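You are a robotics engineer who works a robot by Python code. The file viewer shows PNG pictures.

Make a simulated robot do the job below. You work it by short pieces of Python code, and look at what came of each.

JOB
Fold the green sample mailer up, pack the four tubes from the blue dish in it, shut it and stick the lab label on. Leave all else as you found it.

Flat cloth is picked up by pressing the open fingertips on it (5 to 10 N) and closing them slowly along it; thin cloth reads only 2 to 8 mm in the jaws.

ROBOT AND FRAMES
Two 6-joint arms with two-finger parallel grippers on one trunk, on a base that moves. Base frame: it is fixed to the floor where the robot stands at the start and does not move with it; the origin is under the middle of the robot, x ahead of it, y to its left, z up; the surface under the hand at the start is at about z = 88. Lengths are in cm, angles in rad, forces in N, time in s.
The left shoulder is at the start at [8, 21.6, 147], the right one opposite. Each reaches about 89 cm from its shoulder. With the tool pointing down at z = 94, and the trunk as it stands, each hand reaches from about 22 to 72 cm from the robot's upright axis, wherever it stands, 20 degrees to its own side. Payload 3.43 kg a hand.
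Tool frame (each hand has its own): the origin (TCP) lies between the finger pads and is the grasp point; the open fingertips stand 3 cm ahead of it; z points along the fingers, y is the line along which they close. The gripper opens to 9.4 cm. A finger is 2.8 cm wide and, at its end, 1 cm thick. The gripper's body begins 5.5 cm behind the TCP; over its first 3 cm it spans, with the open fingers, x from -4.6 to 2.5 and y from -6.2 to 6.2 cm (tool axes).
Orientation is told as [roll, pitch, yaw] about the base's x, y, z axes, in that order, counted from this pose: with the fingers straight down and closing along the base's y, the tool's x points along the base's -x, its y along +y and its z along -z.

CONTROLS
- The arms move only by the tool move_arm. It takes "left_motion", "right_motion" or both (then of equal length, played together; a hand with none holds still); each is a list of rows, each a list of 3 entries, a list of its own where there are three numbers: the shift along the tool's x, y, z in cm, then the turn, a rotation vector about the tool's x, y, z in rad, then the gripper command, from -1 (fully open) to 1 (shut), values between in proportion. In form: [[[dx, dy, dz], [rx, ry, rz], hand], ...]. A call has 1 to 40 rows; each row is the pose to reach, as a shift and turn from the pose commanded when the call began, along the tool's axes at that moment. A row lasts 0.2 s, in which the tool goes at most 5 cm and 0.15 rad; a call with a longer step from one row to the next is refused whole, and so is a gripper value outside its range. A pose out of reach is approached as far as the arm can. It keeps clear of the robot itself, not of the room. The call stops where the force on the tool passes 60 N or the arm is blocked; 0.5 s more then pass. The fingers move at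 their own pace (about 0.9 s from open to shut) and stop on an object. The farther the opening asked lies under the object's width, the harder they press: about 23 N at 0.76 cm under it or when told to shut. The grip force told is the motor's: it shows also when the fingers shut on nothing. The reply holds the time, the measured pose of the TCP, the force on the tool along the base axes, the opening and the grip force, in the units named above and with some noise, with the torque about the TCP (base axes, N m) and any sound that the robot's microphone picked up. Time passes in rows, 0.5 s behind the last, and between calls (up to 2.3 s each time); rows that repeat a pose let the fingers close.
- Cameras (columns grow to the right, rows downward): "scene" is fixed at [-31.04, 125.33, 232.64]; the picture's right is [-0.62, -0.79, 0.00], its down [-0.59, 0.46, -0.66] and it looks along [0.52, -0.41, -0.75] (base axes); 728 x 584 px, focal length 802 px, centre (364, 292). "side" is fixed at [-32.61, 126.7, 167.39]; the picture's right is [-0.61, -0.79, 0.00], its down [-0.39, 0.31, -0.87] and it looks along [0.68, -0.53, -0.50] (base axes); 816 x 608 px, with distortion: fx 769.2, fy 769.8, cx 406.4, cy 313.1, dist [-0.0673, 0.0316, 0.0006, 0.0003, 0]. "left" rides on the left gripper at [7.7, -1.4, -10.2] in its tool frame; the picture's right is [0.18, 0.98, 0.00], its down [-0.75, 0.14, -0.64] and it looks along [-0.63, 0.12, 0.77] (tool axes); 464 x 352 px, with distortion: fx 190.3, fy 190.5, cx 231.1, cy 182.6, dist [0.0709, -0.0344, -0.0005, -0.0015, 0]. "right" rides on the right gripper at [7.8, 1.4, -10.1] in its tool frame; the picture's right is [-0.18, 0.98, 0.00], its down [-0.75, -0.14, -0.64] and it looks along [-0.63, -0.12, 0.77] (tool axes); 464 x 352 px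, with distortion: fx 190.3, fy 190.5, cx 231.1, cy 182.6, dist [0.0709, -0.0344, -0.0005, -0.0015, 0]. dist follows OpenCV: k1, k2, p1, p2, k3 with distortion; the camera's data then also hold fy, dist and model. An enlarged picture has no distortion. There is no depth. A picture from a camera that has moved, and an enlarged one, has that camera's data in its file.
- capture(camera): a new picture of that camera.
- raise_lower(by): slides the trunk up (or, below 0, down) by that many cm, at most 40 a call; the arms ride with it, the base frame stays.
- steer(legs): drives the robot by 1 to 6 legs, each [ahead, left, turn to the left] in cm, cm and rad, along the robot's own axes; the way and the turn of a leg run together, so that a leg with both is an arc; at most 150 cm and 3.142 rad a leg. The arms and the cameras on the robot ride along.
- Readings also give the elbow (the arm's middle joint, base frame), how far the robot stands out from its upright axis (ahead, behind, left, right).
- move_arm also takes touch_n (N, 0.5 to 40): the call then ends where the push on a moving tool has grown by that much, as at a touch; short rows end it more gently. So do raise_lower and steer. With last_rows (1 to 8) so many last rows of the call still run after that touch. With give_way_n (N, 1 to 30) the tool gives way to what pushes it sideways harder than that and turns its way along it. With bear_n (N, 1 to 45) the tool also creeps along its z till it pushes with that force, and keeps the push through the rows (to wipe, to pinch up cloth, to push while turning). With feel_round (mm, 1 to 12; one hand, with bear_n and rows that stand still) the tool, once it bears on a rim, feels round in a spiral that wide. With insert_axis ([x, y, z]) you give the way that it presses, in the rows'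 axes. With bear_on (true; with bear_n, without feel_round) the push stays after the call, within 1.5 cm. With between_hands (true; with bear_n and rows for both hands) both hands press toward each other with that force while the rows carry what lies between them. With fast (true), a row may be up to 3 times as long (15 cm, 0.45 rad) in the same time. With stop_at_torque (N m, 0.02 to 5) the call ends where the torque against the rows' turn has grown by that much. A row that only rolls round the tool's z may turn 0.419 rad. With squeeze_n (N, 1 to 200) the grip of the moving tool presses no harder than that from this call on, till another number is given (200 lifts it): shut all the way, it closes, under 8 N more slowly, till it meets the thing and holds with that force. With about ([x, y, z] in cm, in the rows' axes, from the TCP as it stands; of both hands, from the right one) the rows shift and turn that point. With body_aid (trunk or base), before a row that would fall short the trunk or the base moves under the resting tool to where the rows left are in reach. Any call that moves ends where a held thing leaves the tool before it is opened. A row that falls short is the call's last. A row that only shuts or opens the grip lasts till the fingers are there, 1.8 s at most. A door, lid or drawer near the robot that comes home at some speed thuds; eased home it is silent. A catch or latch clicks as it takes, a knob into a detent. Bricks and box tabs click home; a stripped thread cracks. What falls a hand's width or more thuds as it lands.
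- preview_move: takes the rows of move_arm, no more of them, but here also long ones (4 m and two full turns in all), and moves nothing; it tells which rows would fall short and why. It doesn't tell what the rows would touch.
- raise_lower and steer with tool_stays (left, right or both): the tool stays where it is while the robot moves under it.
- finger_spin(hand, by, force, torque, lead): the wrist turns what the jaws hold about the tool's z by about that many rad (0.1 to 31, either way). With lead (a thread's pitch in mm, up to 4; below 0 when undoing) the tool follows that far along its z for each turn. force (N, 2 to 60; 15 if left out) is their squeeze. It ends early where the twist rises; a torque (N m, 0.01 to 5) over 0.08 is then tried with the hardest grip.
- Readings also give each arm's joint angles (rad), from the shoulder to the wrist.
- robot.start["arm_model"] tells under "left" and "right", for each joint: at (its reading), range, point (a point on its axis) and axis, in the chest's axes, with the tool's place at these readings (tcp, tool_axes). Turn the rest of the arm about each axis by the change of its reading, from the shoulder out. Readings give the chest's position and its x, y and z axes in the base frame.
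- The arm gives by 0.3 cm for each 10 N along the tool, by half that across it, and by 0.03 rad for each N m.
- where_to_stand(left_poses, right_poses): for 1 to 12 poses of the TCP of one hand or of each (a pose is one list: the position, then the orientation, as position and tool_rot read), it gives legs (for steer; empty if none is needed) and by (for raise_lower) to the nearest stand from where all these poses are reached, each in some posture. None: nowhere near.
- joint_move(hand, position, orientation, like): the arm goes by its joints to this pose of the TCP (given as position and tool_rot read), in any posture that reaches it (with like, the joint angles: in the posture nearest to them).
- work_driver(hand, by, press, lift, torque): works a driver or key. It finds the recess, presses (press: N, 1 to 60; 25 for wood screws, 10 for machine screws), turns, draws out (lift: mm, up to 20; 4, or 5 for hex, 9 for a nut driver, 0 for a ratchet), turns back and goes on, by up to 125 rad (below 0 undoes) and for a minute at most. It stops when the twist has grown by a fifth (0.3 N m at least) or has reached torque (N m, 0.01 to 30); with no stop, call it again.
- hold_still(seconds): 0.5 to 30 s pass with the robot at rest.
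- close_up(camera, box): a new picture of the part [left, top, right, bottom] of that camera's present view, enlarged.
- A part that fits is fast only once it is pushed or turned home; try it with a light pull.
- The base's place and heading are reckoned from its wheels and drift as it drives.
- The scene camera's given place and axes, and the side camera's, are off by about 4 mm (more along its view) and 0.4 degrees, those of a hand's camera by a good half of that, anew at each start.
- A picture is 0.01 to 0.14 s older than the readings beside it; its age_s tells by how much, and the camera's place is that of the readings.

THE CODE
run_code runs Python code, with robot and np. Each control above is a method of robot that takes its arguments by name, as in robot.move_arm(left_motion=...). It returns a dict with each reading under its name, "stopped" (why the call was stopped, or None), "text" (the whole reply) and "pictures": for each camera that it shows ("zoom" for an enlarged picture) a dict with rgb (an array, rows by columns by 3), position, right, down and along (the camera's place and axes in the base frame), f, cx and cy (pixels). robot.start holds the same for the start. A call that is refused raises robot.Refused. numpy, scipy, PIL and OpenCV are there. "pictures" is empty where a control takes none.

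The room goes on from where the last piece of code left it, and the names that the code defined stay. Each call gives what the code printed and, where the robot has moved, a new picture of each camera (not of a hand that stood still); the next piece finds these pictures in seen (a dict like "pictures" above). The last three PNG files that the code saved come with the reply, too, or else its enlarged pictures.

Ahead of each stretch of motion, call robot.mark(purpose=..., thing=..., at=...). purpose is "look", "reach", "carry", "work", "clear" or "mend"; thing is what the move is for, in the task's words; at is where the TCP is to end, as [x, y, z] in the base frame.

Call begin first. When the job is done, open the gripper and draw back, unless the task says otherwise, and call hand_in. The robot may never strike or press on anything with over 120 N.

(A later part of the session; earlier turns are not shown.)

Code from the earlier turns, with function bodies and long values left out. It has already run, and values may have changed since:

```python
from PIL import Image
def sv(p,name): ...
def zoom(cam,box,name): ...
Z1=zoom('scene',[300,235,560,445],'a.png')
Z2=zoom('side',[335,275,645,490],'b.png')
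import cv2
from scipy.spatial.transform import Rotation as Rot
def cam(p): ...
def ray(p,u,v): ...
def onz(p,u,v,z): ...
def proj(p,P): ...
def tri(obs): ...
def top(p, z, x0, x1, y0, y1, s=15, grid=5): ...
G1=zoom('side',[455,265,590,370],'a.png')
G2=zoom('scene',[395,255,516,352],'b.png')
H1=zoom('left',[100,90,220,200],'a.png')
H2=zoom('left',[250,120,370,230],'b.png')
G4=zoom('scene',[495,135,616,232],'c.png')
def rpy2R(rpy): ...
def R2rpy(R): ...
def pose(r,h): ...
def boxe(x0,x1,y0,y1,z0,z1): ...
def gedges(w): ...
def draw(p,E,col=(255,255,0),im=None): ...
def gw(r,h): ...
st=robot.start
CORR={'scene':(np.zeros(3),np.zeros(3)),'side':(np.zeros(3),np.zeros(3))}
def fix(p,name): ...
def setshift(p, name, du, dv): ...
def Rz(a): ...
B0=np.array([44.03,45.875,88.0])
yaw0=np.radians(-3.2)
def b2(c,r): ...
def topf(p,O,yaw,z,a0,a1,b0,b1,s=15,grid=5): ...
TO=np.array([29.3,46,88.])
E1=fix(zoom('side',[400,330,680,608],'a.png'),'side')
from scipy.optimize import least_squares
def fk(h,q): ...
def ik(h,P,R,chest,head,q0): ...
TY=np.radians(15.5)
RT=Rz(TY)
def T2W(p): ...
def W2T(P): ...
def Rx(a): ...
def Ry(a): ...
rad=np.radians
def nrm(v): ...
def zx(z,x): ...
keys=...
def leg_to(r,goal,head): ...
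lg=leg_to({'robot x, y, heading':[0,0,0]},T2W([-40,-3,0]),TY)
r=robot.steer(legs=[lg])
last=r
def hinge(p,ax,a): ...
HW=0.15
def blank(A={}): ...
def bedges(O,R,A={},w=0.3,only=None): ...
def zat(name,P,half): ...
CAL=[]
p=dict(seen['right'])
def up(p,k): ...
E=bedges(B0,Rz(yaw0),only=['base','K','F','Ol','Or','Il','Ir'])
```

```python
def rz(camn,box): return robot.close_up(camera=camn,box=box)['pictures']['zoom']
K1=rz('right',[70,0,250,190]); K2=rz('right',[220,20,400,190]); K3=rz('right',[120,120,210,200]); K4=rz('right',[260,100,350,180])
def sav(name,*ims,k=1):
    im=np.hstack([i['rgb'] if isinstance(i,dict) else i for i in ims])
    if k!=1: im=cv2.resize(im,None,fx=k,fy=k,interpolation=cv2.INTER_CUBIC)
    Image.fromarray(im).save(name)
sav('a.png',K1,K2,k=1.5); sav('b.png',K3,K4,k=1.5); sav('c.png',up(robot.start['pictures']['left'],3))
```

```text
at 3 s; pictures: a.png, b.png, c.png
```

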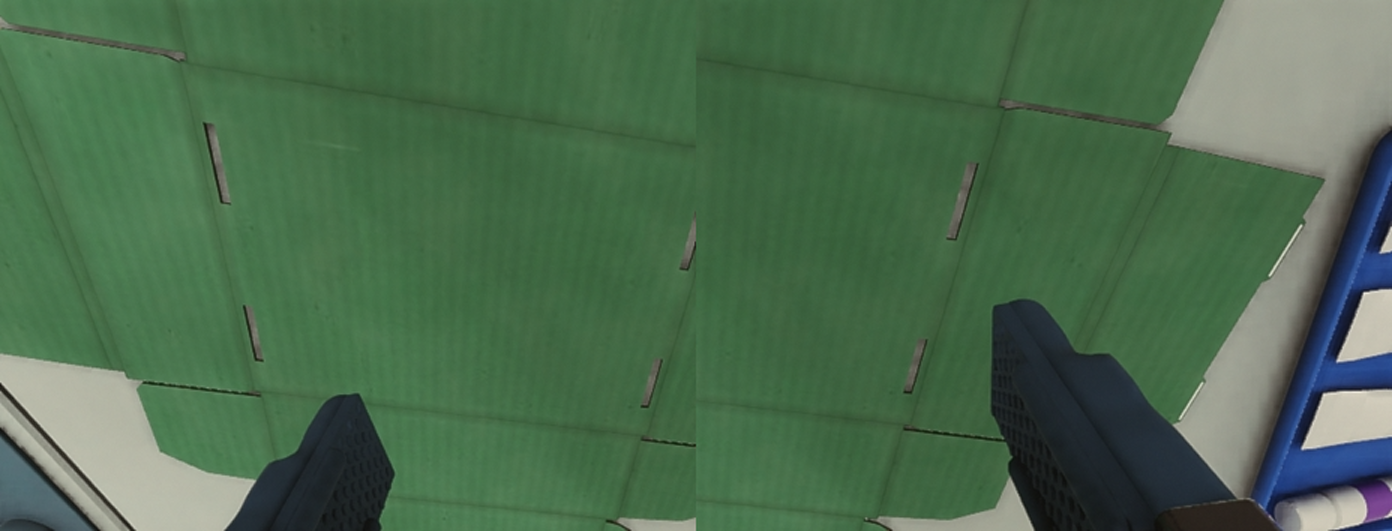

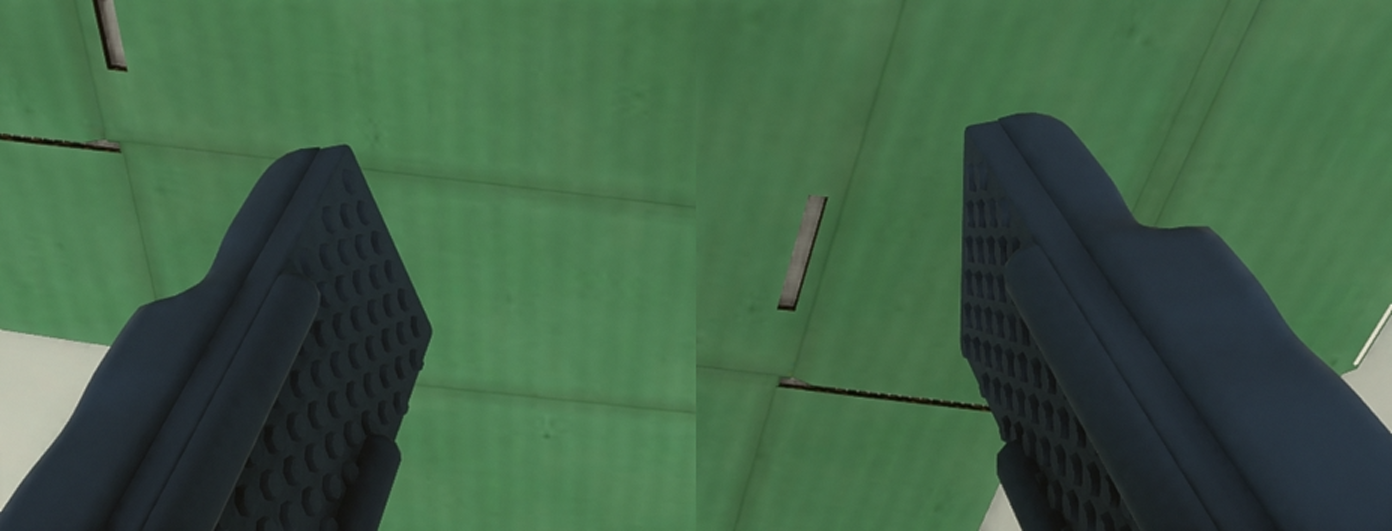

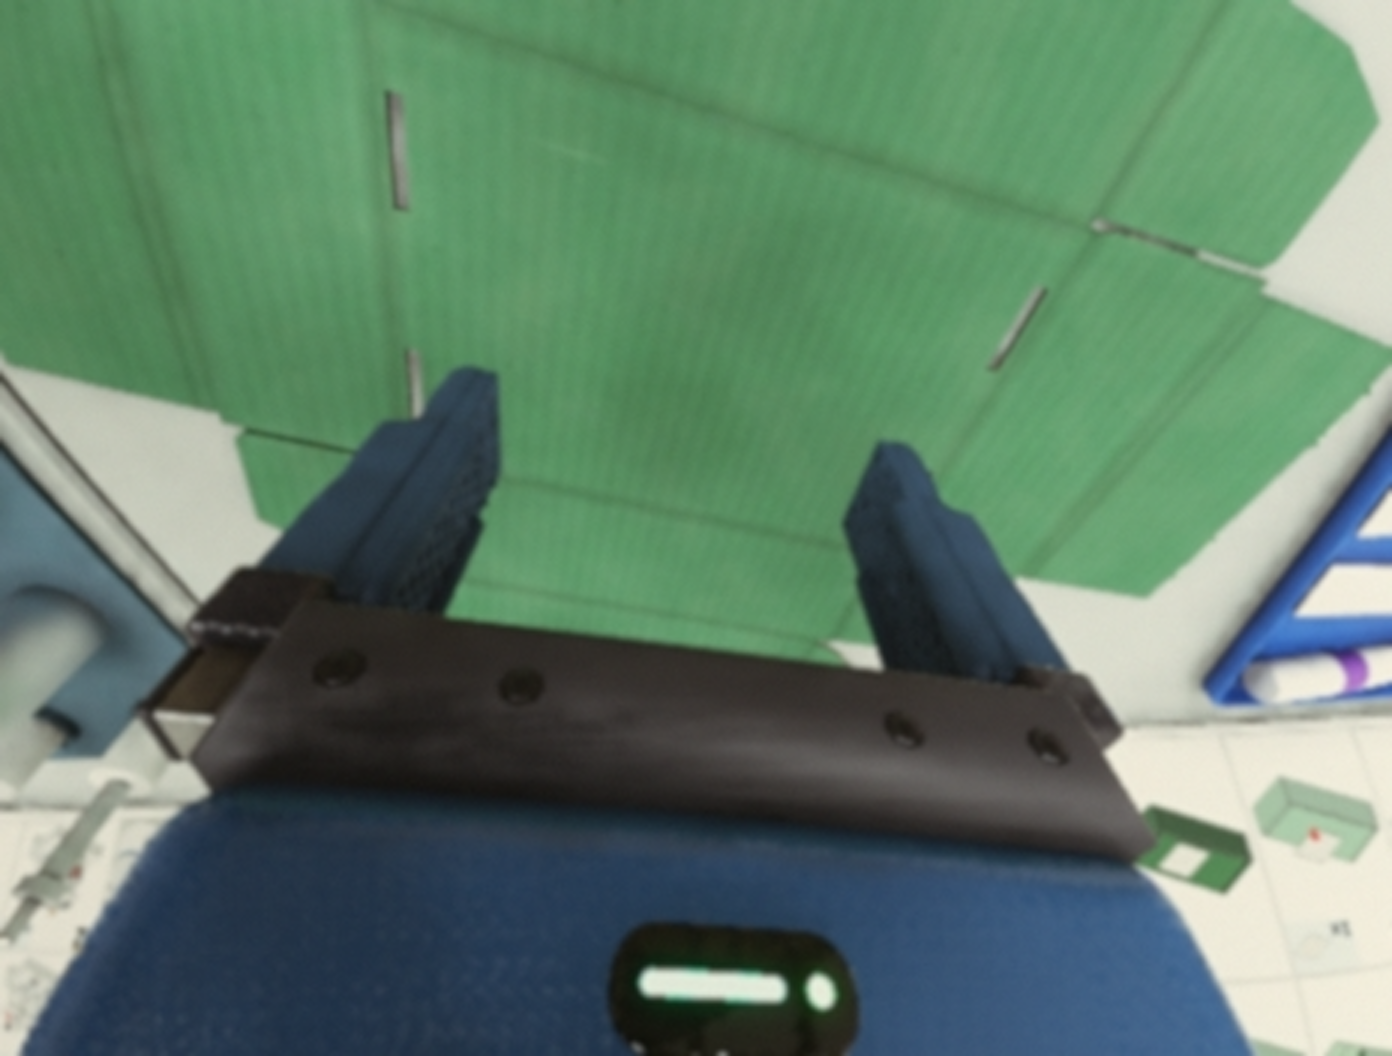

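```python
def unfix(p,name):
    q=dict(p); rv,dt=CORR[name]; Q=Rot.from_rotvec(rv).as_matrix().T
    for k in('right','down','along'): q[k]=Q@np.array(p[k])
    q['position']=np.array(p['position'])-dt; return q
CR=[unfix(CAL[0],'side'),unfix(CAL[1],'side'),unfix(CAL[2],'scene'),unfix(CAL[3],'scene')]
def own(p,rv,dt):  # correction in the camera's own axes
    C,M=cam(p); q=dict(p); M2=Rot.from_rotvec(rv).as_matrix()@M
    q['right'],q['down'],q['along']=M2; q['position']=C+M.T@dt; return q
L3=up(robot.start['pictures']['left'],3); k=1/1.5
FO=[(G1,'side',0,'left',-1,-1,437,418),(G1,'side',0,'left',1,-1,503,452),(G2,'scene',0,'left',-1,-1,384,394),(G4,'scene',0,'right',-1,-1,391,368),(G4,'scene',0,'right',1,-1,442,403),
(CR[0],'side',1,'left',-1,-1,490,271),(CR[0],'side',1,'left',1,-1,595,328),(CR[1],'side',1,'right',-1,-1,443,329),(CR[1],'side',1,'right',1,-1,530,359),(CR[2],'scene',1,'left',1,-1,487,266),(CR[3],'scene',1,'right',-1,-1,410,258),(CR[3],'scene',1,'right',1,-1,463,292),
(H1,'left',0,'left',1,-1,249,110),(H1,'left',0,'left',-1,-1,251,216),(H2,'left',0,'left',1,1,180,86),(H2,'left',0,'left',-1,1,141,174),
(K3,'right',1,'right',1,-1,348*k,143*k),(K3,'right',1,'right',-1,-1,432*k,332*k),(K4,'right',1,'right',1,1,(965-696)*k,126*k),(K4,'right',1,'right',-1,1,(961-696)*k,352*k)]
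z2raw=Z2; 
def viaTop(c,r): return proj(fix(Z2,'side'),[82-r/22,75-c/22,88.3])
BO=[(K1,'right',1,(-5.4,-10.98),209*k,123*k),(K1,'right',1,(-2.4,-10.98),226*k,204*k),(K1,'right',1,(2.4,-10.98),248*k,305*k),(K1,'right',1,(5.4,-10.98),259*k,361*k),
(K2,'right',1,(-5.4,10.98),(973-696)*k,163*k),(K2,'right',1,(-2.4,10.98),(952-696)*k,239*k),(K2,'right',1,(2.4,10.98),(922-696)*k,340*k),(K2,'right',1,(5.4,10.98),(908-696)*k,393*k),(K2,'right',1,(-6.85,25.9),(1324-696)*k,179*k),
(L3,'left',0,(-5.4,-10.98),394,91),(L3,'left',0,(-2.4,-10.98),402,210),(L3,'left',0,(2.4,-10.98),412,351),(L3,'left',0,(-5.4,10.98),1042,288),(L3,'left',0,(-2.4,10.98),995,370),(L3,'left',0,(6.85,25.9),1147,597),
(Z2,'side',0,(6.85,25.9),57,407),(Z2,'side',0,(-6.85,25.9),177,525),(Z2,'side',0,(26.06,16.3),32,226),(Z2,'side',0,(-6.85,-25.9),780,250),(Z2,'side',0,(6.85,-25.9),641,167),(Z2,'side',0,(28.8,-10.5),304,107),
(Z1,'scene',0,(6.85,25.9),69,437),(Z1,'scene',0,(-6.85,25.9),168,560),(Z1,'scene',0,(26.06,16.3),41,229),(Z1,'scene',0,(26.06,-16.3),352,67),(Z1,'scene',0,(-12.52,-18.28),660,340),(Z1,'scene',0,(-12.52,18.28),296,565)]
names=['scene','side','left','right']
def unpack(x): return {n:(x[6*i:6*i+3],x[6*i+3:6*i+6]) for i,n in enumerate(names)},x[24:27],x[27:31],x[31:34]
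cR=np.array([-8.,32,0])
def res(x,show=False):
    C,od,bp,fg=unpack(x); out=[]
    o2t=lambda P:Rz(od[2])@(P-cR)+cR+np.array([od[0],od[1],0])
    t2o=lambda P:Rz(od[2]).T@(P-cR-np.array([od[0],od[1],0]))+cR
    for p,n,t,h,sx,sy,u,v in FO:
        P,R=pose(last if t else st,h); X=P+R@np.array([sx*fg[0],sy*4.7,fg[1]])
        if t and n in('scene','side'): X=o2t(X)
        q=own(p,*C[n]); d=np.linalg.norm(X-q['position']); e=(proj(q,X)-[u,v])*d/p['f']; out+=list(e/(.07 if n in('scene','side') else .04))
        if show: print('F',n,t,h,e.round(2))
    for p,n,t,uv,u,v in BO:
        X=np.array([bp[0],bp[1],bp[3]])+Rz(bp[2])@np.array([uv[0],uv[1],0])*fg[2]
        if t: X=t2o(X)
        q=own(p,*C[n]); d=np.linalg.norm(X-q['position']); e=(proj(q,X)-[u,v])*d/p['f']; out+=list(e/.07)
        if show: print('B',n,t,uv,e.round(2))
    for n in names:
        f=1 if n in('scene','side') else .6
        out+=list(C[n][0]/(rad(.3)*f))+list(C[n][1]/(.35*f))
    out+=[od[0]/.6,od[1]/.6,od[2]/.01,(fg[0]-1.4)/.1,(fg[1]-3)/.05,(fg[2]-1)/.01]
    return np.array(out)
x0=np.r_[np.zeros(27),44.03,45.875,yaw0,88.3,1.4,3,1]
sol=least_squares(res,x0); res(sol.x,True); CC,od,bp,fg=unpack(sol.x)
print(CC,od,bp,fg,sol.cost)
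```

```text
F side 0 left [-0.01 -0.08]
F side 0 left [-0.04  0.02]
F scene 0 left [ 0.06 -0.12]
F scene 0 right [-0.05  0.01]
F scene 0 right [-0.07  0.04]
F side 1 left [-0.   -0.04]
F side 1 left [-0.03 -0.03]
F side 1 right [ 0.05 -0.06]
F side 1 right [ 0.05 -0.04]
F scene 1 left [0.04 0.02]
F scene 1 right [-0.34 -0.04]
F scene 1 right [0.08 0.04]
F left 0 left [-0.01  0.  ]
F left 0 left [ 0.02 -0.05]
F left 0 left [ 0.   -0.01]
F left 0 left [-0.02 -0.  ]
F right 1 right [0.   0.01]
F right 1 right [-0.01 -0.02]
F right 1 right [0.   0.03]
F right 1 right [-0.01 -0.07]
B right 1 (-5.4, -10.98) [-0.01  0.11]
B right 1 (-2.4, -10.98) [-0.03 -0.06]
B right 1 (2.4, -10.98) [-0.04  0.07]
B right 1 (5.4, -10.98) [-0.01 -0.06]
B right 1 (-5.4, 10.98) [0.02 0.08]
B right 1 (-2.4, 10.98) [0.   0.02]
B right 1 (2.4, 10.98) [ 0.08 -0.03]
B right 1 (5.4, 10.98) [ 0.02 -0.03]
B right 1 (-6.85, 25.9) [0.03 0.03]
B left 0 (-5.4, -10.98) [-0.04  0.13]
B left 0 (-2.4, -10.98) [-0.02 -0.04]
B left 0 (2.4, -10.98) [0.02 0.01]
B left 0 (-5.4, 10.98) [0.08 0.04]
B left 0 (-2.4, 10.98) [-0.05 -0.05]
B left 0 (6.85, 25.9) [0.02 0.05]
B side 0 (6.85, 25.9) [-0.02  0.05]
B side 0 (-6.85, 25.9) [0.03 0.17]
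B side 0 (26.06, 16.3) [ 0.08 -0.05]
B side 0 (-6.85, -25.9) [-0.03  0.01]
B side 0 (6.85, -25.9) [-0.07  0.05]
B side 0 (28.8, -10.5) [ 0.01 -0.01]
B scene 0 (6.85, 25.9) [ 0.06 -0.09]
B scene 0 (-6.85, 25.9) [0.06 0.12]
B scene 0 (26.06, 16.3) [ 0.16 -0.24]
B scene 0 (26.06, -16.3) [-0.11  0.05]
B scene 0 (-12.52, -18.28) [0.11 0.15]
B scene 0 (-12.52, 18.28) [0.02 0.05]
{'scene': (array([-0.0024411 ,  0.00423395,  0.00162536]), array([ 0.34496914, -0.01028119,  0.70358982])), 'side': (array([-8.86472835e-05,  2.05300950e-03, -3.88416253e-04]), array([ 0.19532776, -0.13094689,  0.15642962])), 'left': (array([ 0.00320701, -0.00502075, -0.00069572]), array([ 0.07931549, -0.18553487,  0.19094345])), 'right': (array([ 0.00492781, -0.00263522,  0.00048544]), array([0.10219485, 0.35414292, 0.21785858]))} [-0.21366207  0.35105021 -0.00043819] [ 4.41601994e+01  4.57738230e+01 -5.95155262e-02  8.80762142e+01] [1.34233917 2.97844244 0.99666719] 62.19532159458378
at 3 s; pictures: none, as the robot has not moved
```

```python
ODO=[od.copy(),cR.copy()]
def t2o(P): return Rz(ODO[0][2]).T@(P-ODO[1]-np.array([ODO[0][0],ODO[0][1],0]))+ODO[1]
def fix(p,name):
    q=own(p,*CC[name])
    if name in('scene','side'):
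        Q=Rz(ODO[0][2]).T
        for k in('right','down','along'): q[k]=Q@q[k]
        q['position']=t2o(q['position'])
    return q
ZT=87.78
B0=t2o(np.array([bp[0],bp[1],ZT])); yaw0=bp[2]-od[2]
z2=fix(Z2,'side'); z1=fix(Z1,'scene')
E1r=unfix(E1,'side'); e1=fix(E1r,'side')
ed=[onz(e1,*proj(E1,np.array([29.3,46,88])+Rz(rad(15))@np.array([a,b,0])),ZT) for a,b in[(-.37,40),(-.05,5),(.3,-30)]]
TY=np.arctan2(*(ed[0]-ed[2])[[0,1]]*[-1,1]); RT=Rz(TY); TO=ed[1]-RT@np.array([0,5,0]); print(np.degrees(TY),TO,'blank',W2T(B0),np.degrees(yaw0-TY),'chest',W2T(last['chest position']))
from scipy.interpolate import CubicSpline, PchipInterpolator
from scipy.spatial.transform import RotationSpline, Slerp
def w2g(w): return float(np.clip(1-2*w/9.4,-1,1))
CUR={h:[*pose(last,h),9.4] for h in('left','right')}
def dense(wps,n=400):
    P=np.array([w[0] for w in wps]); R=Rot.from_matrix([w[1] for w in wps]); W=np.array([w[2] for w in wps],float)
    d=np.maximum(np.maximum(np.linalg.norm(np.diff(P,axis=0),axis=1),15*(R[1:]*R[:-1].inv()).magnitude()),.2); s=np.r_[0,np.cumsum(d)]
    t=np.linspace(0,s[-1],n)
    qs=R.as_quat()
    for i in range(1,len(qs)):
        if qs[i]@qs[i-1]<0: qs[i]*=-1
    if len(wps)==2: return P[0]+np.outer(t/s[-1],P[1]-P[0]),Slerp(s,R)(t),np.interp(t,s,W)
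    return PchipInterpolator(s,P)(t),Rot.from_quat(PchipInterpolator(s,qs)(t)),np.interp(t,s,W)
def plan(h,wps,step=3.,rstep=.11,n=None,start=None,ease=True):
    P,R,W=dense([tuple(start or CUR[h])]+list(wps),1200)
    c=np.maximum(np.maximum(np.linalg.norm(np.diff(P,axis=0),axis=1)/step,(R[1:]*R[:-1].inv()).magnitude()/rstep),np.abs(np.diff(W))/3+1e-6); s=np.r_[0,np.cumsum(c)]
    N=n or max(int(np.ceil(s[-1]+(1.5 if ease else 0))),1)
    v=np.ones(N)
    if ease and N>=4: v[0]=.5;v[-1]=.35;v[-2]=.75
    t=np.cumsum(v)/v.sum()*s[-1]; idx=np.minimum(np.searchsorted(s,t-1e-9),len(s)-1)
    return [(P[i],R[int(i)].as_matrix(),float(W[i])) for i in idx]
def torows(h,pl):
    P0,Rr,_=CUR[h]
    return [[[round(float(x),3) for x in Rr.T@(P-P0)],[round(float(x),4) for x in Rot.from_matrix(Rr.T@R).as_rotvec()],w2g(w)] for P,R,w in pl]
def brief(r,hs=('left','right')):
    print('stopped:',r['stopped'])
    for h in hs:
        P,R=pose(r,h); print(h,'T',W2T(P).round(2),'z',(RT.T@R[:,2]).round(2),'F',(RT.T@r[h+'_ft_force']).round(1),'M',(RT.T@r[h+'_torque']).round(2),'w',r[h+'_width'],'g',r[h+'_grip_force'],'q',r[h+'_joint angles'])
    known=('clock','left_','right_','trunk','robot x','stands','chest')
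    for l in r['text'].split('\n'):
        if not l.startswith(known): print('  >',l)
def go(left=None,right=None,keep=(),**kw):
    global last
    pls={h:list(p) for h,p in(('left',left),('right',right)) if p}; N=max(len(p) for p in pls.values())
    for p in pls.values(): p+=[p[-1]]*(N-len(p))
    nch=int(np.ceil(N/40)); sz=int(np.ceil(N/nch))
    for i in range(0,N,sz):
        r=robot.move_arm(**{h+'_motion':torows(h,p[i:i+sz]) for h,p in pls.items()},**kw); last=r
        for h,p in pls.items():
            e=p[i:i+sz][-1]; P,R=pose(r,h); err=np.linalg.norm(P-e[0]); re=Rot.from_matrix(R@e[1].T).magnitude()
            if r['stopped'] or 'bear_n' in kw or 'give_way_n' in kw or (err>.4 or re>.03) and h not in keep or i+sz>=N and err>.4 and h not in keep: CUR[h]=[P,R,e[2]]
            else: CUR[h]=[e[0],e[1],e[2]]
            print(h,'err',round(err,2),round(re,3))
        if r['stopped']: break
    brief(r); return r
def pv(left=None,right=None):
    pls={h:list(p) for h,p in(('left',left),('right',right)) if p}; N=max(len(p) for p in pls.values())
    for p in pls.values(): p+=[p[-1]]*(N-len(p))
    idx=np.unique(np.round(np.linspace(0,N-1,min(N,40))).astype(int))
    print(N,'rows:',robot.preview_move(**{h+'_motion':torows(h,[p[i] for i in idx]) for h,p in pls.items()})['text'])
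def TP(p,R,w): return (T2W(p),RT@R,w)
def mark(purpose,thing,P): robot.mark(purpose=purpose,thing=thing,at=[round(float(v),1) for v in P])
def gboxes(h,w):
    s=-1 if h=='left' else 1
    B=[('tipP',(-1.38,1.38,w/2,w/2+1,.4,3)),('tipM',(-1.38,1.38,-w/2-1,-w/2,.4,3)),('finP',(-1.4,1.4,w/2,w/2+1.5,-6,.4)),('finM',(-1.4,1.4,-w/2-1.5,-w/2,-6,.4)),
       ('body',(-2.5,2.5,-5,5,-9.8,-5.5)),('motor',(-4.6,-2.5,-2.5,2.5,-11.5,-7)),('flange',(-3.4,3.4,-3.4,3.4,-17,-9.8)),('wrist',(-3.8,3.8,-3.8,3.8,-24.3,-17)),('cam',(6.5,10.3,s*1.4-1.6,s*1.4+1.6,-13,-9.3)),('camarm',(3,7,s*1-1,s*1+1,-13.5,-10.5))]
    return B
def sdfbox(X,b):
    lo=np.array(b[0::2]);hi=np.array(b[1::2]); d=np.maximum(lo-X,X-hi); return np.linalg.norm(np.maximum(d,0),axis=1)+np.minimum(d.max(1),0)
_pp={}
def bpts(O,R,A={}):
    out={}
    for k,(T,pts) in blank(A).items():
        if k not in _pp:
            a=np.array(pts,np.float32); g=[(u,v) for u in np.arange(a[:,0].min(),a[:,0].max(),.6) for v in np.arange(a[:,1].min(),a[:,1].max(),.6) if cv2.pointPolygonTest(a,(float(u),float(v)),False)>=0]
            for i in range(len(a)): g+=list(np.linspace(a[i],a[(i+1)%len(a)],int(np.linalg.norm(a[i]-a[(i+1)%len(a)])/.3)+2))
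            g=np.array(g); _pp[k]=np.c_[g,np.full(len(g),.15),np.ones(len(g))]
        out[k]=(_pp[k]@T.T)[:,:3]@R.T+O
    return out
def gpts(h,ps):
    P,R,w=ps; o=[]
    for n,b in gboxes(h,w):
        for a,c in boxe(*b): o.append(np.linspace(a,c,6))
    return np.vstack(o)@R.T+P
def clear(h,ps,sets,lim=1.):
    P,R,w=ps; out=[]
    for k,X in sets.items():
        Y=(X-P)@R; m=min((sdfbox(Y,b).min(),n) for n,b in gboxes(h,w)); d=m[0]-(0 if k in('other','env') else .15)
        if d<lim: out.append(f"{k}/{m[1]}:{d:.1f}")
    G=(gpts(h,ps)-TO)@RT; G=G[G[:,0]>-.5]
    if len(G) and G[:,2].min()<lim: out.append(f"table:{G[:,2].min():.1f}")
    return out
RP=zx([1,0,0],[0,-1,0])
pr=plan('right',[TP([-2,-6,12],zx([.8,0,-.6],[-.35,-.8,-.5]),6),TP([-8.3,-9,2.5],zx([1,0,-.1],[0,-1,0]),3.5),TP([-8,-9,.15],RP,3)])
pv(right=pr)
S=bpts(B0,Rz(yaw0))
for p in pr: print(W2T(p[0]).round(1),clear('right',p,S,2.5))
```

```text
15.573771060620372 [29.6820442  45.37705389 87.78      ] blank [14.16518067 -3.87671585  0.        ] -18.95865307581797 chest [-39.96661654  -2.82041145  59.05      ]
23 rows: right hand would fall short: row 16, 17, 18, 19, 20, 21, 22, 23 (row 16: the arm would meet the robot's body; short by 0.6 cm and 0.052 rad; no clear posture reaches the last pose from here; it does with the base 0.0 cm ahead and 10.0 to the left; it does with the tool turned by [-0.105, 0.349, 0.367] rad about the base axes; with body_aid the robot looks for a place from which the rows are in reach)
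[12.5  0.3 18.7] []
[11.3 -0.3 18.5] []
[10.1 -0.8 18.2] []
[ 8.9 -1.3 17.9] []
[ 7.6 -1.8 17.5] []
[ 6.5 -2.3 17.1] []
[ 5.2 -2.8 16.6] []
[ 4.  -3.3 16. ] []
[ 2.8 -3.8 15.3] []
[ 1.6 -4.4 14.6] []
[ 0.4 -4.9 13.8] []
[-0.8 -5.5 12.9] []
[-2. -6. 12.] []
[-3.1 -6.5 11. ] []
[-4.1 -7.  10.1] []
[-5.1 -7.4  9.1] []
[-5.9 -7.8  8.1] []
[-6.7 -8.2  7.1] []
[-7.4 -8.5  5.9] []
[-7.9 -8.8  4.6] []
[-8.3 -9.   2.8] ['F/tipP:2.4', 'Fer/tipP:2.4']
[-8.2 -9.   1. ] ['F/tipP:2.2', 'Fer/tipP:2.2']
[-8.  -9.   0.1] ['F/tipM:2.4', 'Fer/tipM:2.3']
at 3 s; pictures: scene, side
```

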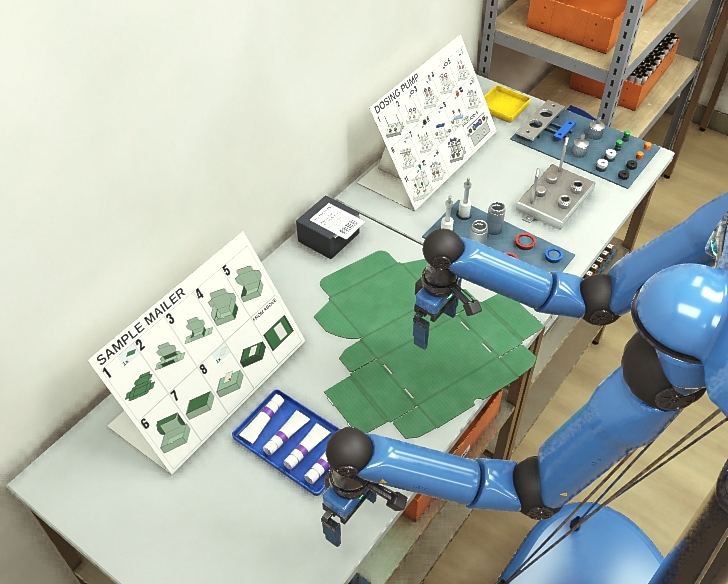

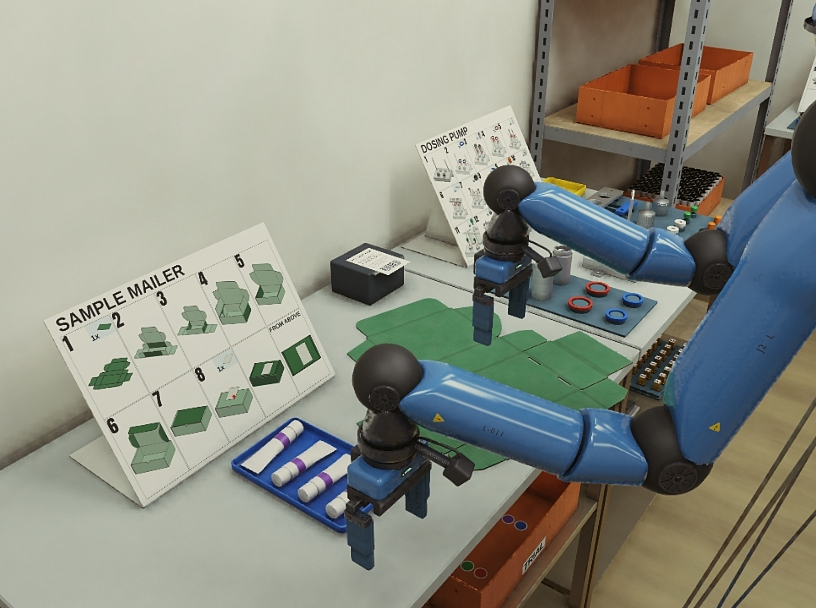

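```python
def pvw(h,wps):
    t=robot.preview_move(**{h+'_motion':torows(h,wps)})['text']; return t[:230]
def RPy(yaw,pit=0): return Rz(rad(yaw))@Ry(rad(pit))@RP
for yaw,pit in[(0,0),(10,0),(20,0),(30,0),(40,0),(0,15),(15,15),(0,30)]:
    R=RPy(yaw,pit); tip=np.array([-.8,-9.5,.15]); 
    w=[TP([-2,-8,12],Rz(rad(yaw))@zx([.8,0,-.6],[-.35,-.8,-.5]),6),TP(tip-R[:,2]*6.5,R,3),TP(tip-R[:,2]*3,R,3)]
    R2=RPy(yaw+19,pit); t2=np.array([-7.5,-13,.15])
    w+=[TP([-6,-13,17],Rz(rad(19))@Ry(rad(20))@R,0),TP(t2-R2[:,2]*3,R2,0),TP(t2-R2[:,2]*6,R2,0)]
    print(yaw,pit,pvw('right',w))
```

```text
0 0 right hand would fall short: row 2, 3, 4 (row 2: the arm would meet the robot's body; short by 8.1 cm and 0.559 rad; another posture of the arm reaches the last pose; with body_aid the robot looks for a place from which the rows a
10 0 right hand would fall short: row 2, 4, 6 (row 2: the arm would meet the robot's body; short by 3.4 cm and 0.244 rad; no clear posture reaches the last pose from here; it does with the base 10.0 cm ahead and 0.0 to the left; it doe
20 0 right hand would fall short: row 4, 5, 6 (row 4: joint 4 at its end (1 is at the shoulder); short by 13.8 cm and 0.471 rad; no clear posture reaches the last pose from here; it does with the base 10.0 cm ahead and 0.0 to the left;
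30 0 right hand would fall short: row 2, 3, 4, 5, 6 (row 2: the arm can't take that pose from this posture; short by 7.5 cm and 0.541 rad; no clear posture reaches the last pose from here; it does with the base 10.0 cm ahead and 0.0 to
40 0 right hand would fall short: row 2, 3, 4, 5, 6 (row 2: joint 6 at its end (1 is at the shoulder); short by 6.7 cm and 0.471 rad; no clear posture reaches the last pose from here; it does with the base 10.0 cm ahead and 0.0 to the 
0 15 right hand would fall short: row 2 (row 2: the arm would meet the robot's body; short by 5.3 cm and 0.349 rad; another posture of the arm reaches the last pose; with body_aid the robot looks for a place from which the rows are in 
15 15 right hand would fall short: row 5, 6 (row 5: joint 6 at its end (1 is at the shoulder); short by 7.4 cm and 0.175 rad; the last pose is in reach with the trunk moved by -80.0 cm; with body_aid the robot looks for a place from whi
0 30 every row is in reach
at 3 s; pictures: scene, side
```

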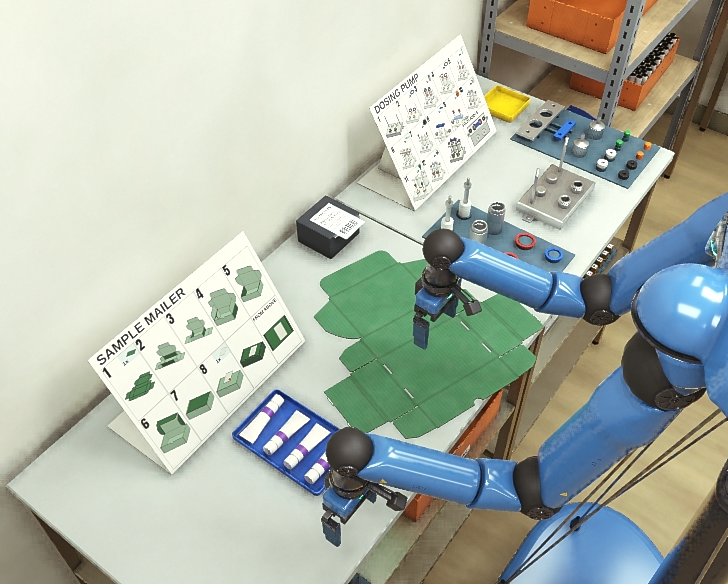

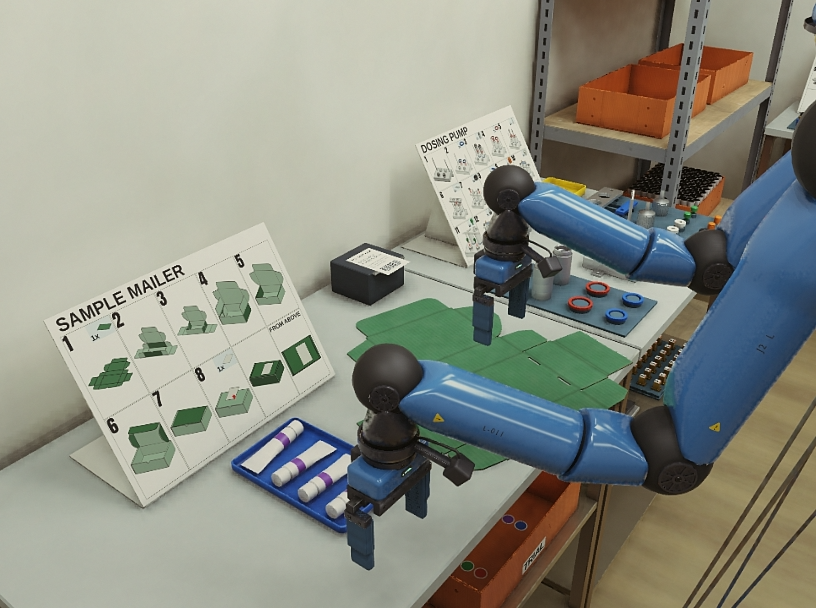

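```python
RB0=Rz(yaw0)
def BP(p,R,w,O=None,RB=None):
    O=B0 if O is None else O; RB=RB0 if RB is None else RB
    return (O+RB@np.array(p,float),RB@R,w)
be=rad(28); Rp=Ry(be)@Rz(rad(19))@RP; dwall=np.array([np.cos(be),0,-np.sin(be)])
def pinchpose(edge,gap,w,d=2.3):  # lower pad lies gap under the edge's lower corner
    tipc=np.array([edge[0],0,edge[1]])+dwall*d+np.array([0,-9.5,0])+Rp[:,1]*(gap-w/2)
    return tipc-Rp[:,2]*3
pin=pinchpose((-14.25,0),.4,3.5); back=RB0.T@RT@np.array([-1,0,0])
pre=pin+back*3.6
pr=plan('right',[TP([-1.5,-8,12],zx([.65,0,-.76],[-.45,-.8,-.4]),6),BP(pre+back*1+[0,0,2.5],Rp,3.8),BP(pre,Rp,3.5)],rstep=.13)
pr2=plan('right',[BP(pin,Rp,3.5)],start=pr[-1])
pv(right=pr+pr2)
for p in (pr+pr2)[-9:]: print(W2T(p[0]).round(1),clear('right',p,S,1.5))
G=(gpts('right',pr2[-1])-TO)@RT; print('max a under the top',G[G[:,2]<0][:,0].max())
```

```text
20 rows: right hand would fall short: row 15, 16, 17 (row 15: the arm would meet the robot's body; short by 2.0 cm and 0.087 rad; another posture of the arm reaches the last pose; with body_aid the robot looks for a place from which the rows are in reach)
[-4.2 -8.7  9.5] []
[-5.3 -8.9  8.3] []
[-6.3 -9.1  6.8] []
[-7.1 -9.2  4.4] []
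[-6.7 -9.2  2.3] []
[-6.2 -9.2  1.4] ['F/tipM:1.2', 'Fer/tipM:1.2']
[-5.  -9.2  1.4] ['F/tipM:1.2', 'Fer/tipM:1.2']
[-3.8 -9.2  1.4] ['F/tipP:0.9', 'Fer/tipP:1.0', 'table:1.4']
[-2.6 -9.2  1.4] ['F/tipP:0.4', 'Fer/finP:0.5', 'table:1.4']
max a under the top -0.6064623374491982
at 3 s; pictures: scene, side
```

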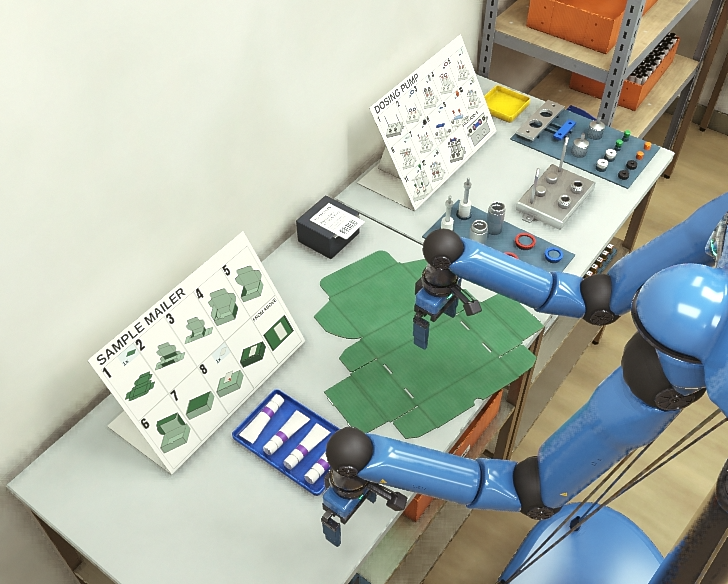

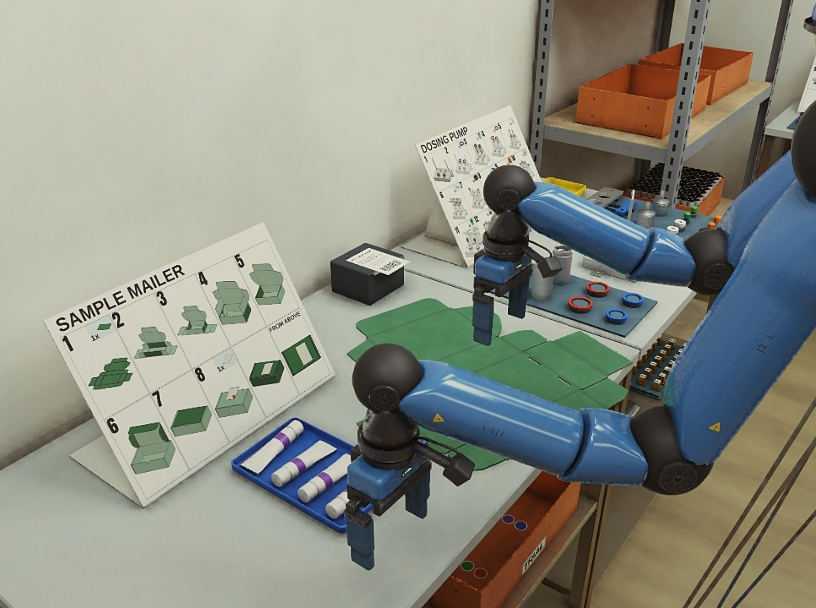

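```python
def blankpose(farT,yawT,gam):  # far edge's middle on the bench, slope gam
    R=RT@Rz(yawT)@Ry(gam); return T2W([farT[0],farT[1],0])-R@np.array([35.13,0,0]),R
far0=W2T(B0+RB0@np.array([35.13,0,0]))[:2]; far1=np.array([40.0,-3]); y0=yaw0-TY
def seq(ya,bed):
    global be,Rp,dwall
    be=rad(bed); Rp=Ry(be)@Rz(rad(ya))@RP; dwall=np.array([np.cos(be),0,-np.sin(be)])
    pin=pinchpose((-14.25,0),.4,3.5,2.2); pre=pin+back*3.2
    p1=plan('right',[TP([-1,-9,12],zx([.65,.05,-.76],[-.45,-.8,-.4]),6),BP(pre+back*.5+[0,0,2.5],Rp,3.8),BP(pre,Rp,3.5)],rstep=.13)
    p2=plan('right',[BP(pin,Rp,3.5)],start=p1[-1])
    edge=(-7.45-6.8*np.cos(be),6.8*np.sin(be)+.1)
    held=pinchpose(edge,0,.3,2.2)
    p3=plan('right',[BP(pinchpose(edge,0,2.,2.2)-[0,0,.3],Rp,2.),BP(held,Rp,0)],start=p2[-1],step=1.5)
    wp=[]
    for t,g in[(.25,8),(.6,16),(1,22)]:
        O,R=blankpose(far0+(far1-far0)*t,y0*(1-t),rad(g)); f=be-rad(g)*.75
        H=hinge([-7.45,0,.15],[0,1,0],f-be); wp.append((O+R@(H[:3,:3]@held+H[:3,3]),R@H[:3,:3]@Rp,0))
    p4=plan('right',wp,start=p3[-1])
    O,R=blankpose(far1,0,0); p5=plan('right',[(O+R@held,R@Rp,0)],start=p4[-1])
    p6=plan('right',[(O+R@(held-dwall*3.5),R@Rp,3)],start=p5[-1])
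    return p1,p2,p3,p4,p5,p6
for ya,bed in[(19,32),(25,28),(25,32),(30,28),(30,32)]:
    ps=seq(ya,bed); print(ya,bed,[len(p) for p in ps]); pv(right=sum(ps,[]))
    G=(gpts('right',ps[1][-1])-TO)@RT; print('max a under the top',G[G[:,2]<0][:,0].max())
```

```text
19 32 [17, 3, 5, 8, 8, 3]
44 rows: every row is in reach
max a under the top -0.7706195184422355
25 28 [17, 3, 5, 8, 8, 3]
44 rows: every row is in reach
max a under the top -0.6580321133439939
25 32 [17, 3, 5, 8, 8, 3]
44 rows: every row is in reach
max a under the top -0.7727631645752043
30 28 [18, 3, 5, 8, 8, 3]
45 rows: every row is in reach
max a under the top -0.5507994380448088
30 32 [17, 3, 5, 8, 8, 3]
44 rows: every row is in reach
max a under the top -0.6690551278038979
at 3 s; pictures: scene, side
```

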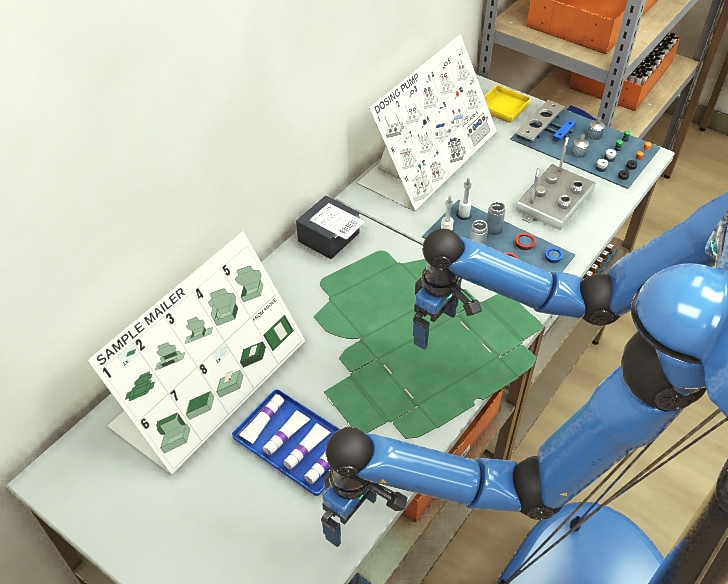

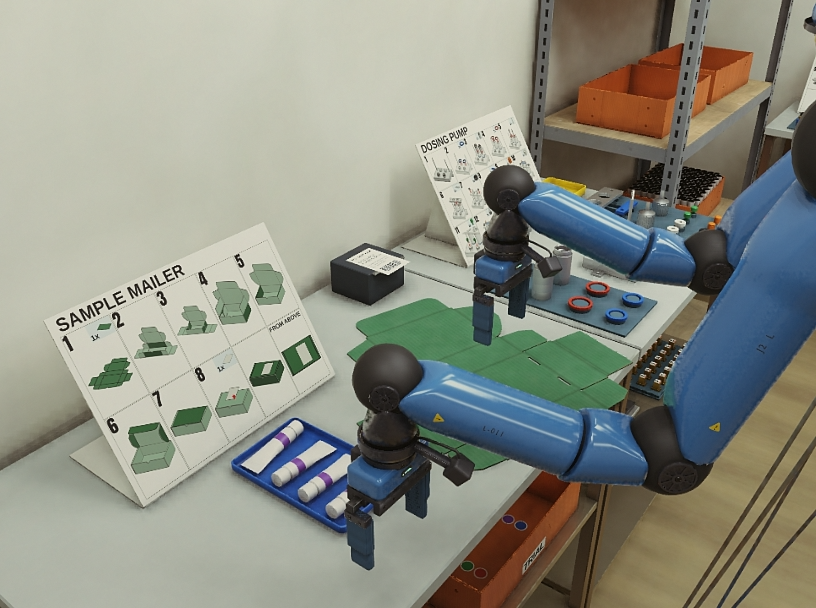

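```python
ps=seq(25,28)
mark('reach','green sample mailer',ps[1][-1][0])
r=go(right=ps[0])
def gedges(w):
    E=[]
    for s in(1,-1): E+=boxe(-1.35,1.35,s*w/2,s*(w/2+1),0.4,3)
    return E
def hz(camn,P,half):
    p=fix(robot.capture(camera=camn)['pictures'][camn],camn); u,v=proj(p,P); H,W=p['rgb'].shape[:2]; hh=half*H/W
    u=min(max(u,half),W-half); v=min(max(v,hh),H-hh)
    return fix(robot.close_up(camera=camn,box=[int(u-half),int(v-hh),int(u+half),int(v+hh)])['pictures']['zoom'],camn)
p=up(hz('right',B0+RB0@np.array([-14,-9.5,0]),110),2)
E=bedges(B0,RB0,only=['F','Fer','base'])+[(T2W([0,-25,0]),T2W([0,5,0]))]
sav('a.png',draw(p,E+gw(last,'right'),(255,0,0)))
```

```text
right err 0.09 0.009
stopped: None
left T [ 3.7  41.74 12.18] z [-0. -0. -1.] F [-0.1 -0.5  0.5] M [ 0.03 -0.01  0.01] w 9.41 g 0.0 q [0.586, 0.213, 0.0, 1.731, 0.0, -1.946, -0.586]
right T [-5.91 -9.46  1.49] z [ 0.89  0.14 -0.43] F [-0.1  0.  -0.2] M [0.   0.   0.01] w 3.53 g 0.0 q [-0.979, -0.489, 0.0, 1.684, -1.314, -0.742, 0.297]
  > right joints allow a turn about the tool's z of: [2.618, -3.316]
at 7 s; pictures: scene, right, side, a.png
```

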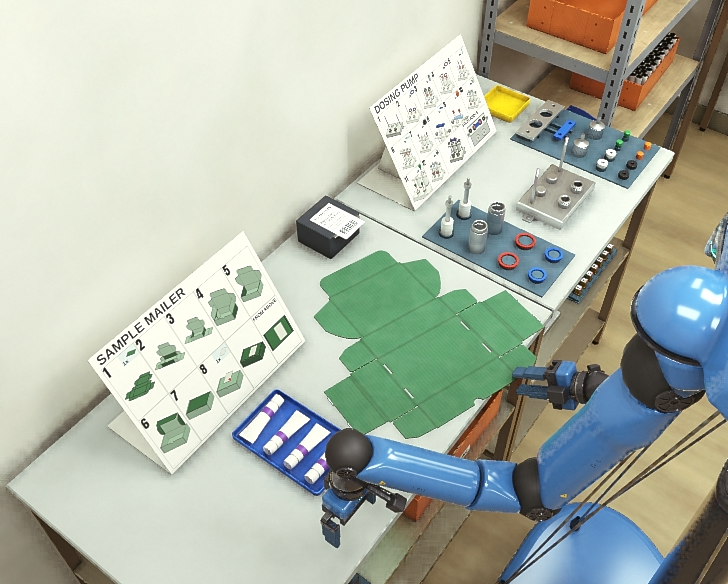

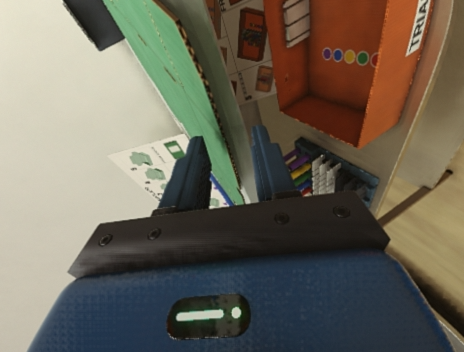

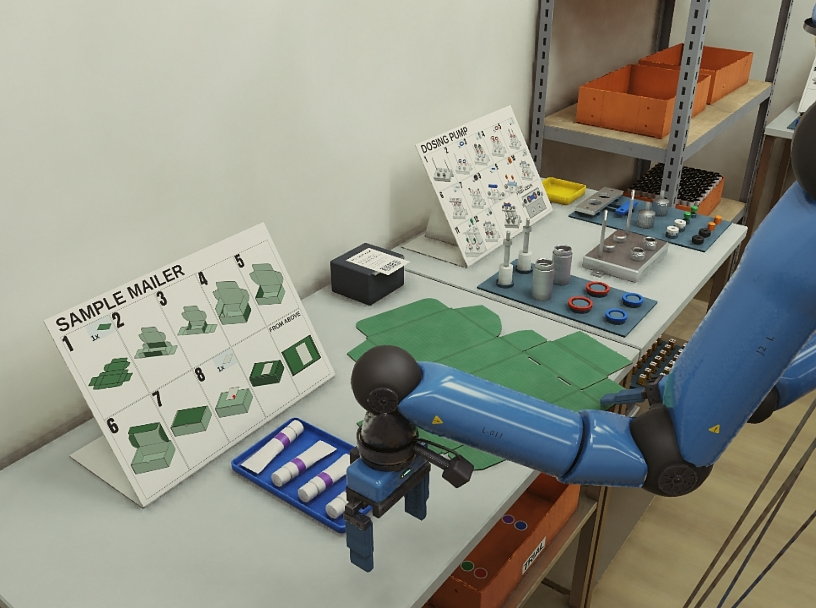

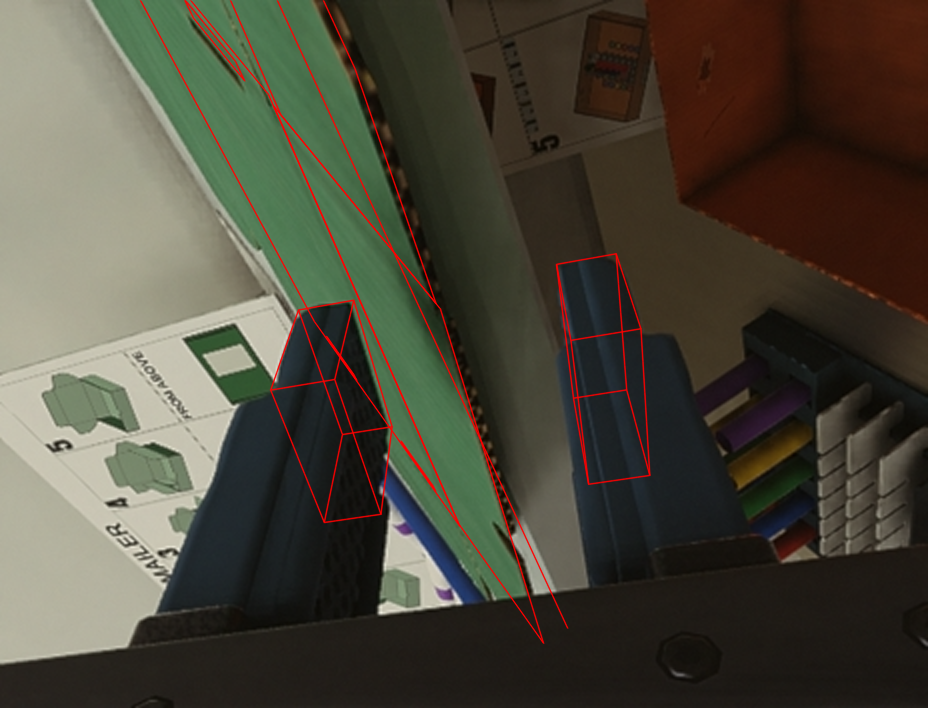

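```python
mark('reach','green sample mailer',ps[2][-1][0])
r=go(right=ps[1]+ps[2]+[ps[2][-1]])
p=up(hz('right',B0+RB0@np.array([-10,-9.5,1]),130),2)
sav('a.png',draw(p,bedges(B0,RB0,{'F':28},only=['F','Fer','base'])+gw(last,'right'),(255,0,0)))
p=zat('scene',B0+RB0@np.array([5,0,0]),140); sav('b.png',draw(p,bedges(B0,RB0,{'F':28}),(255,0,0)))
```

```text
right err 0.28 0.013
stopped: None
left T [ 3.7  41.72 12.19] z [-0. -0. -1.] F [0.5 0.1 0.1] M [ 0.01 -0.03 -0.06] w 9.41 g 0.1 q [0.586, 0.213, 0.0, 1.731, 0.0, -1.946, -0.586]
right T [-2.52 -9.3   3.67] z [ 0.9   0.14 -0.41] F [ 0.2 -0.3  0.4] M [ 0.01 -0.35 -0.03] w 0.69 g 15.1 q [-0.817, -0.461, 0.0, 1.735, -1.246, -0.616, 0.131]
  > right joints allow a turn about the tool's z of: [2.793, -3.142]
at 9 s; pictures: scene, right, side, a.png, b.png
```

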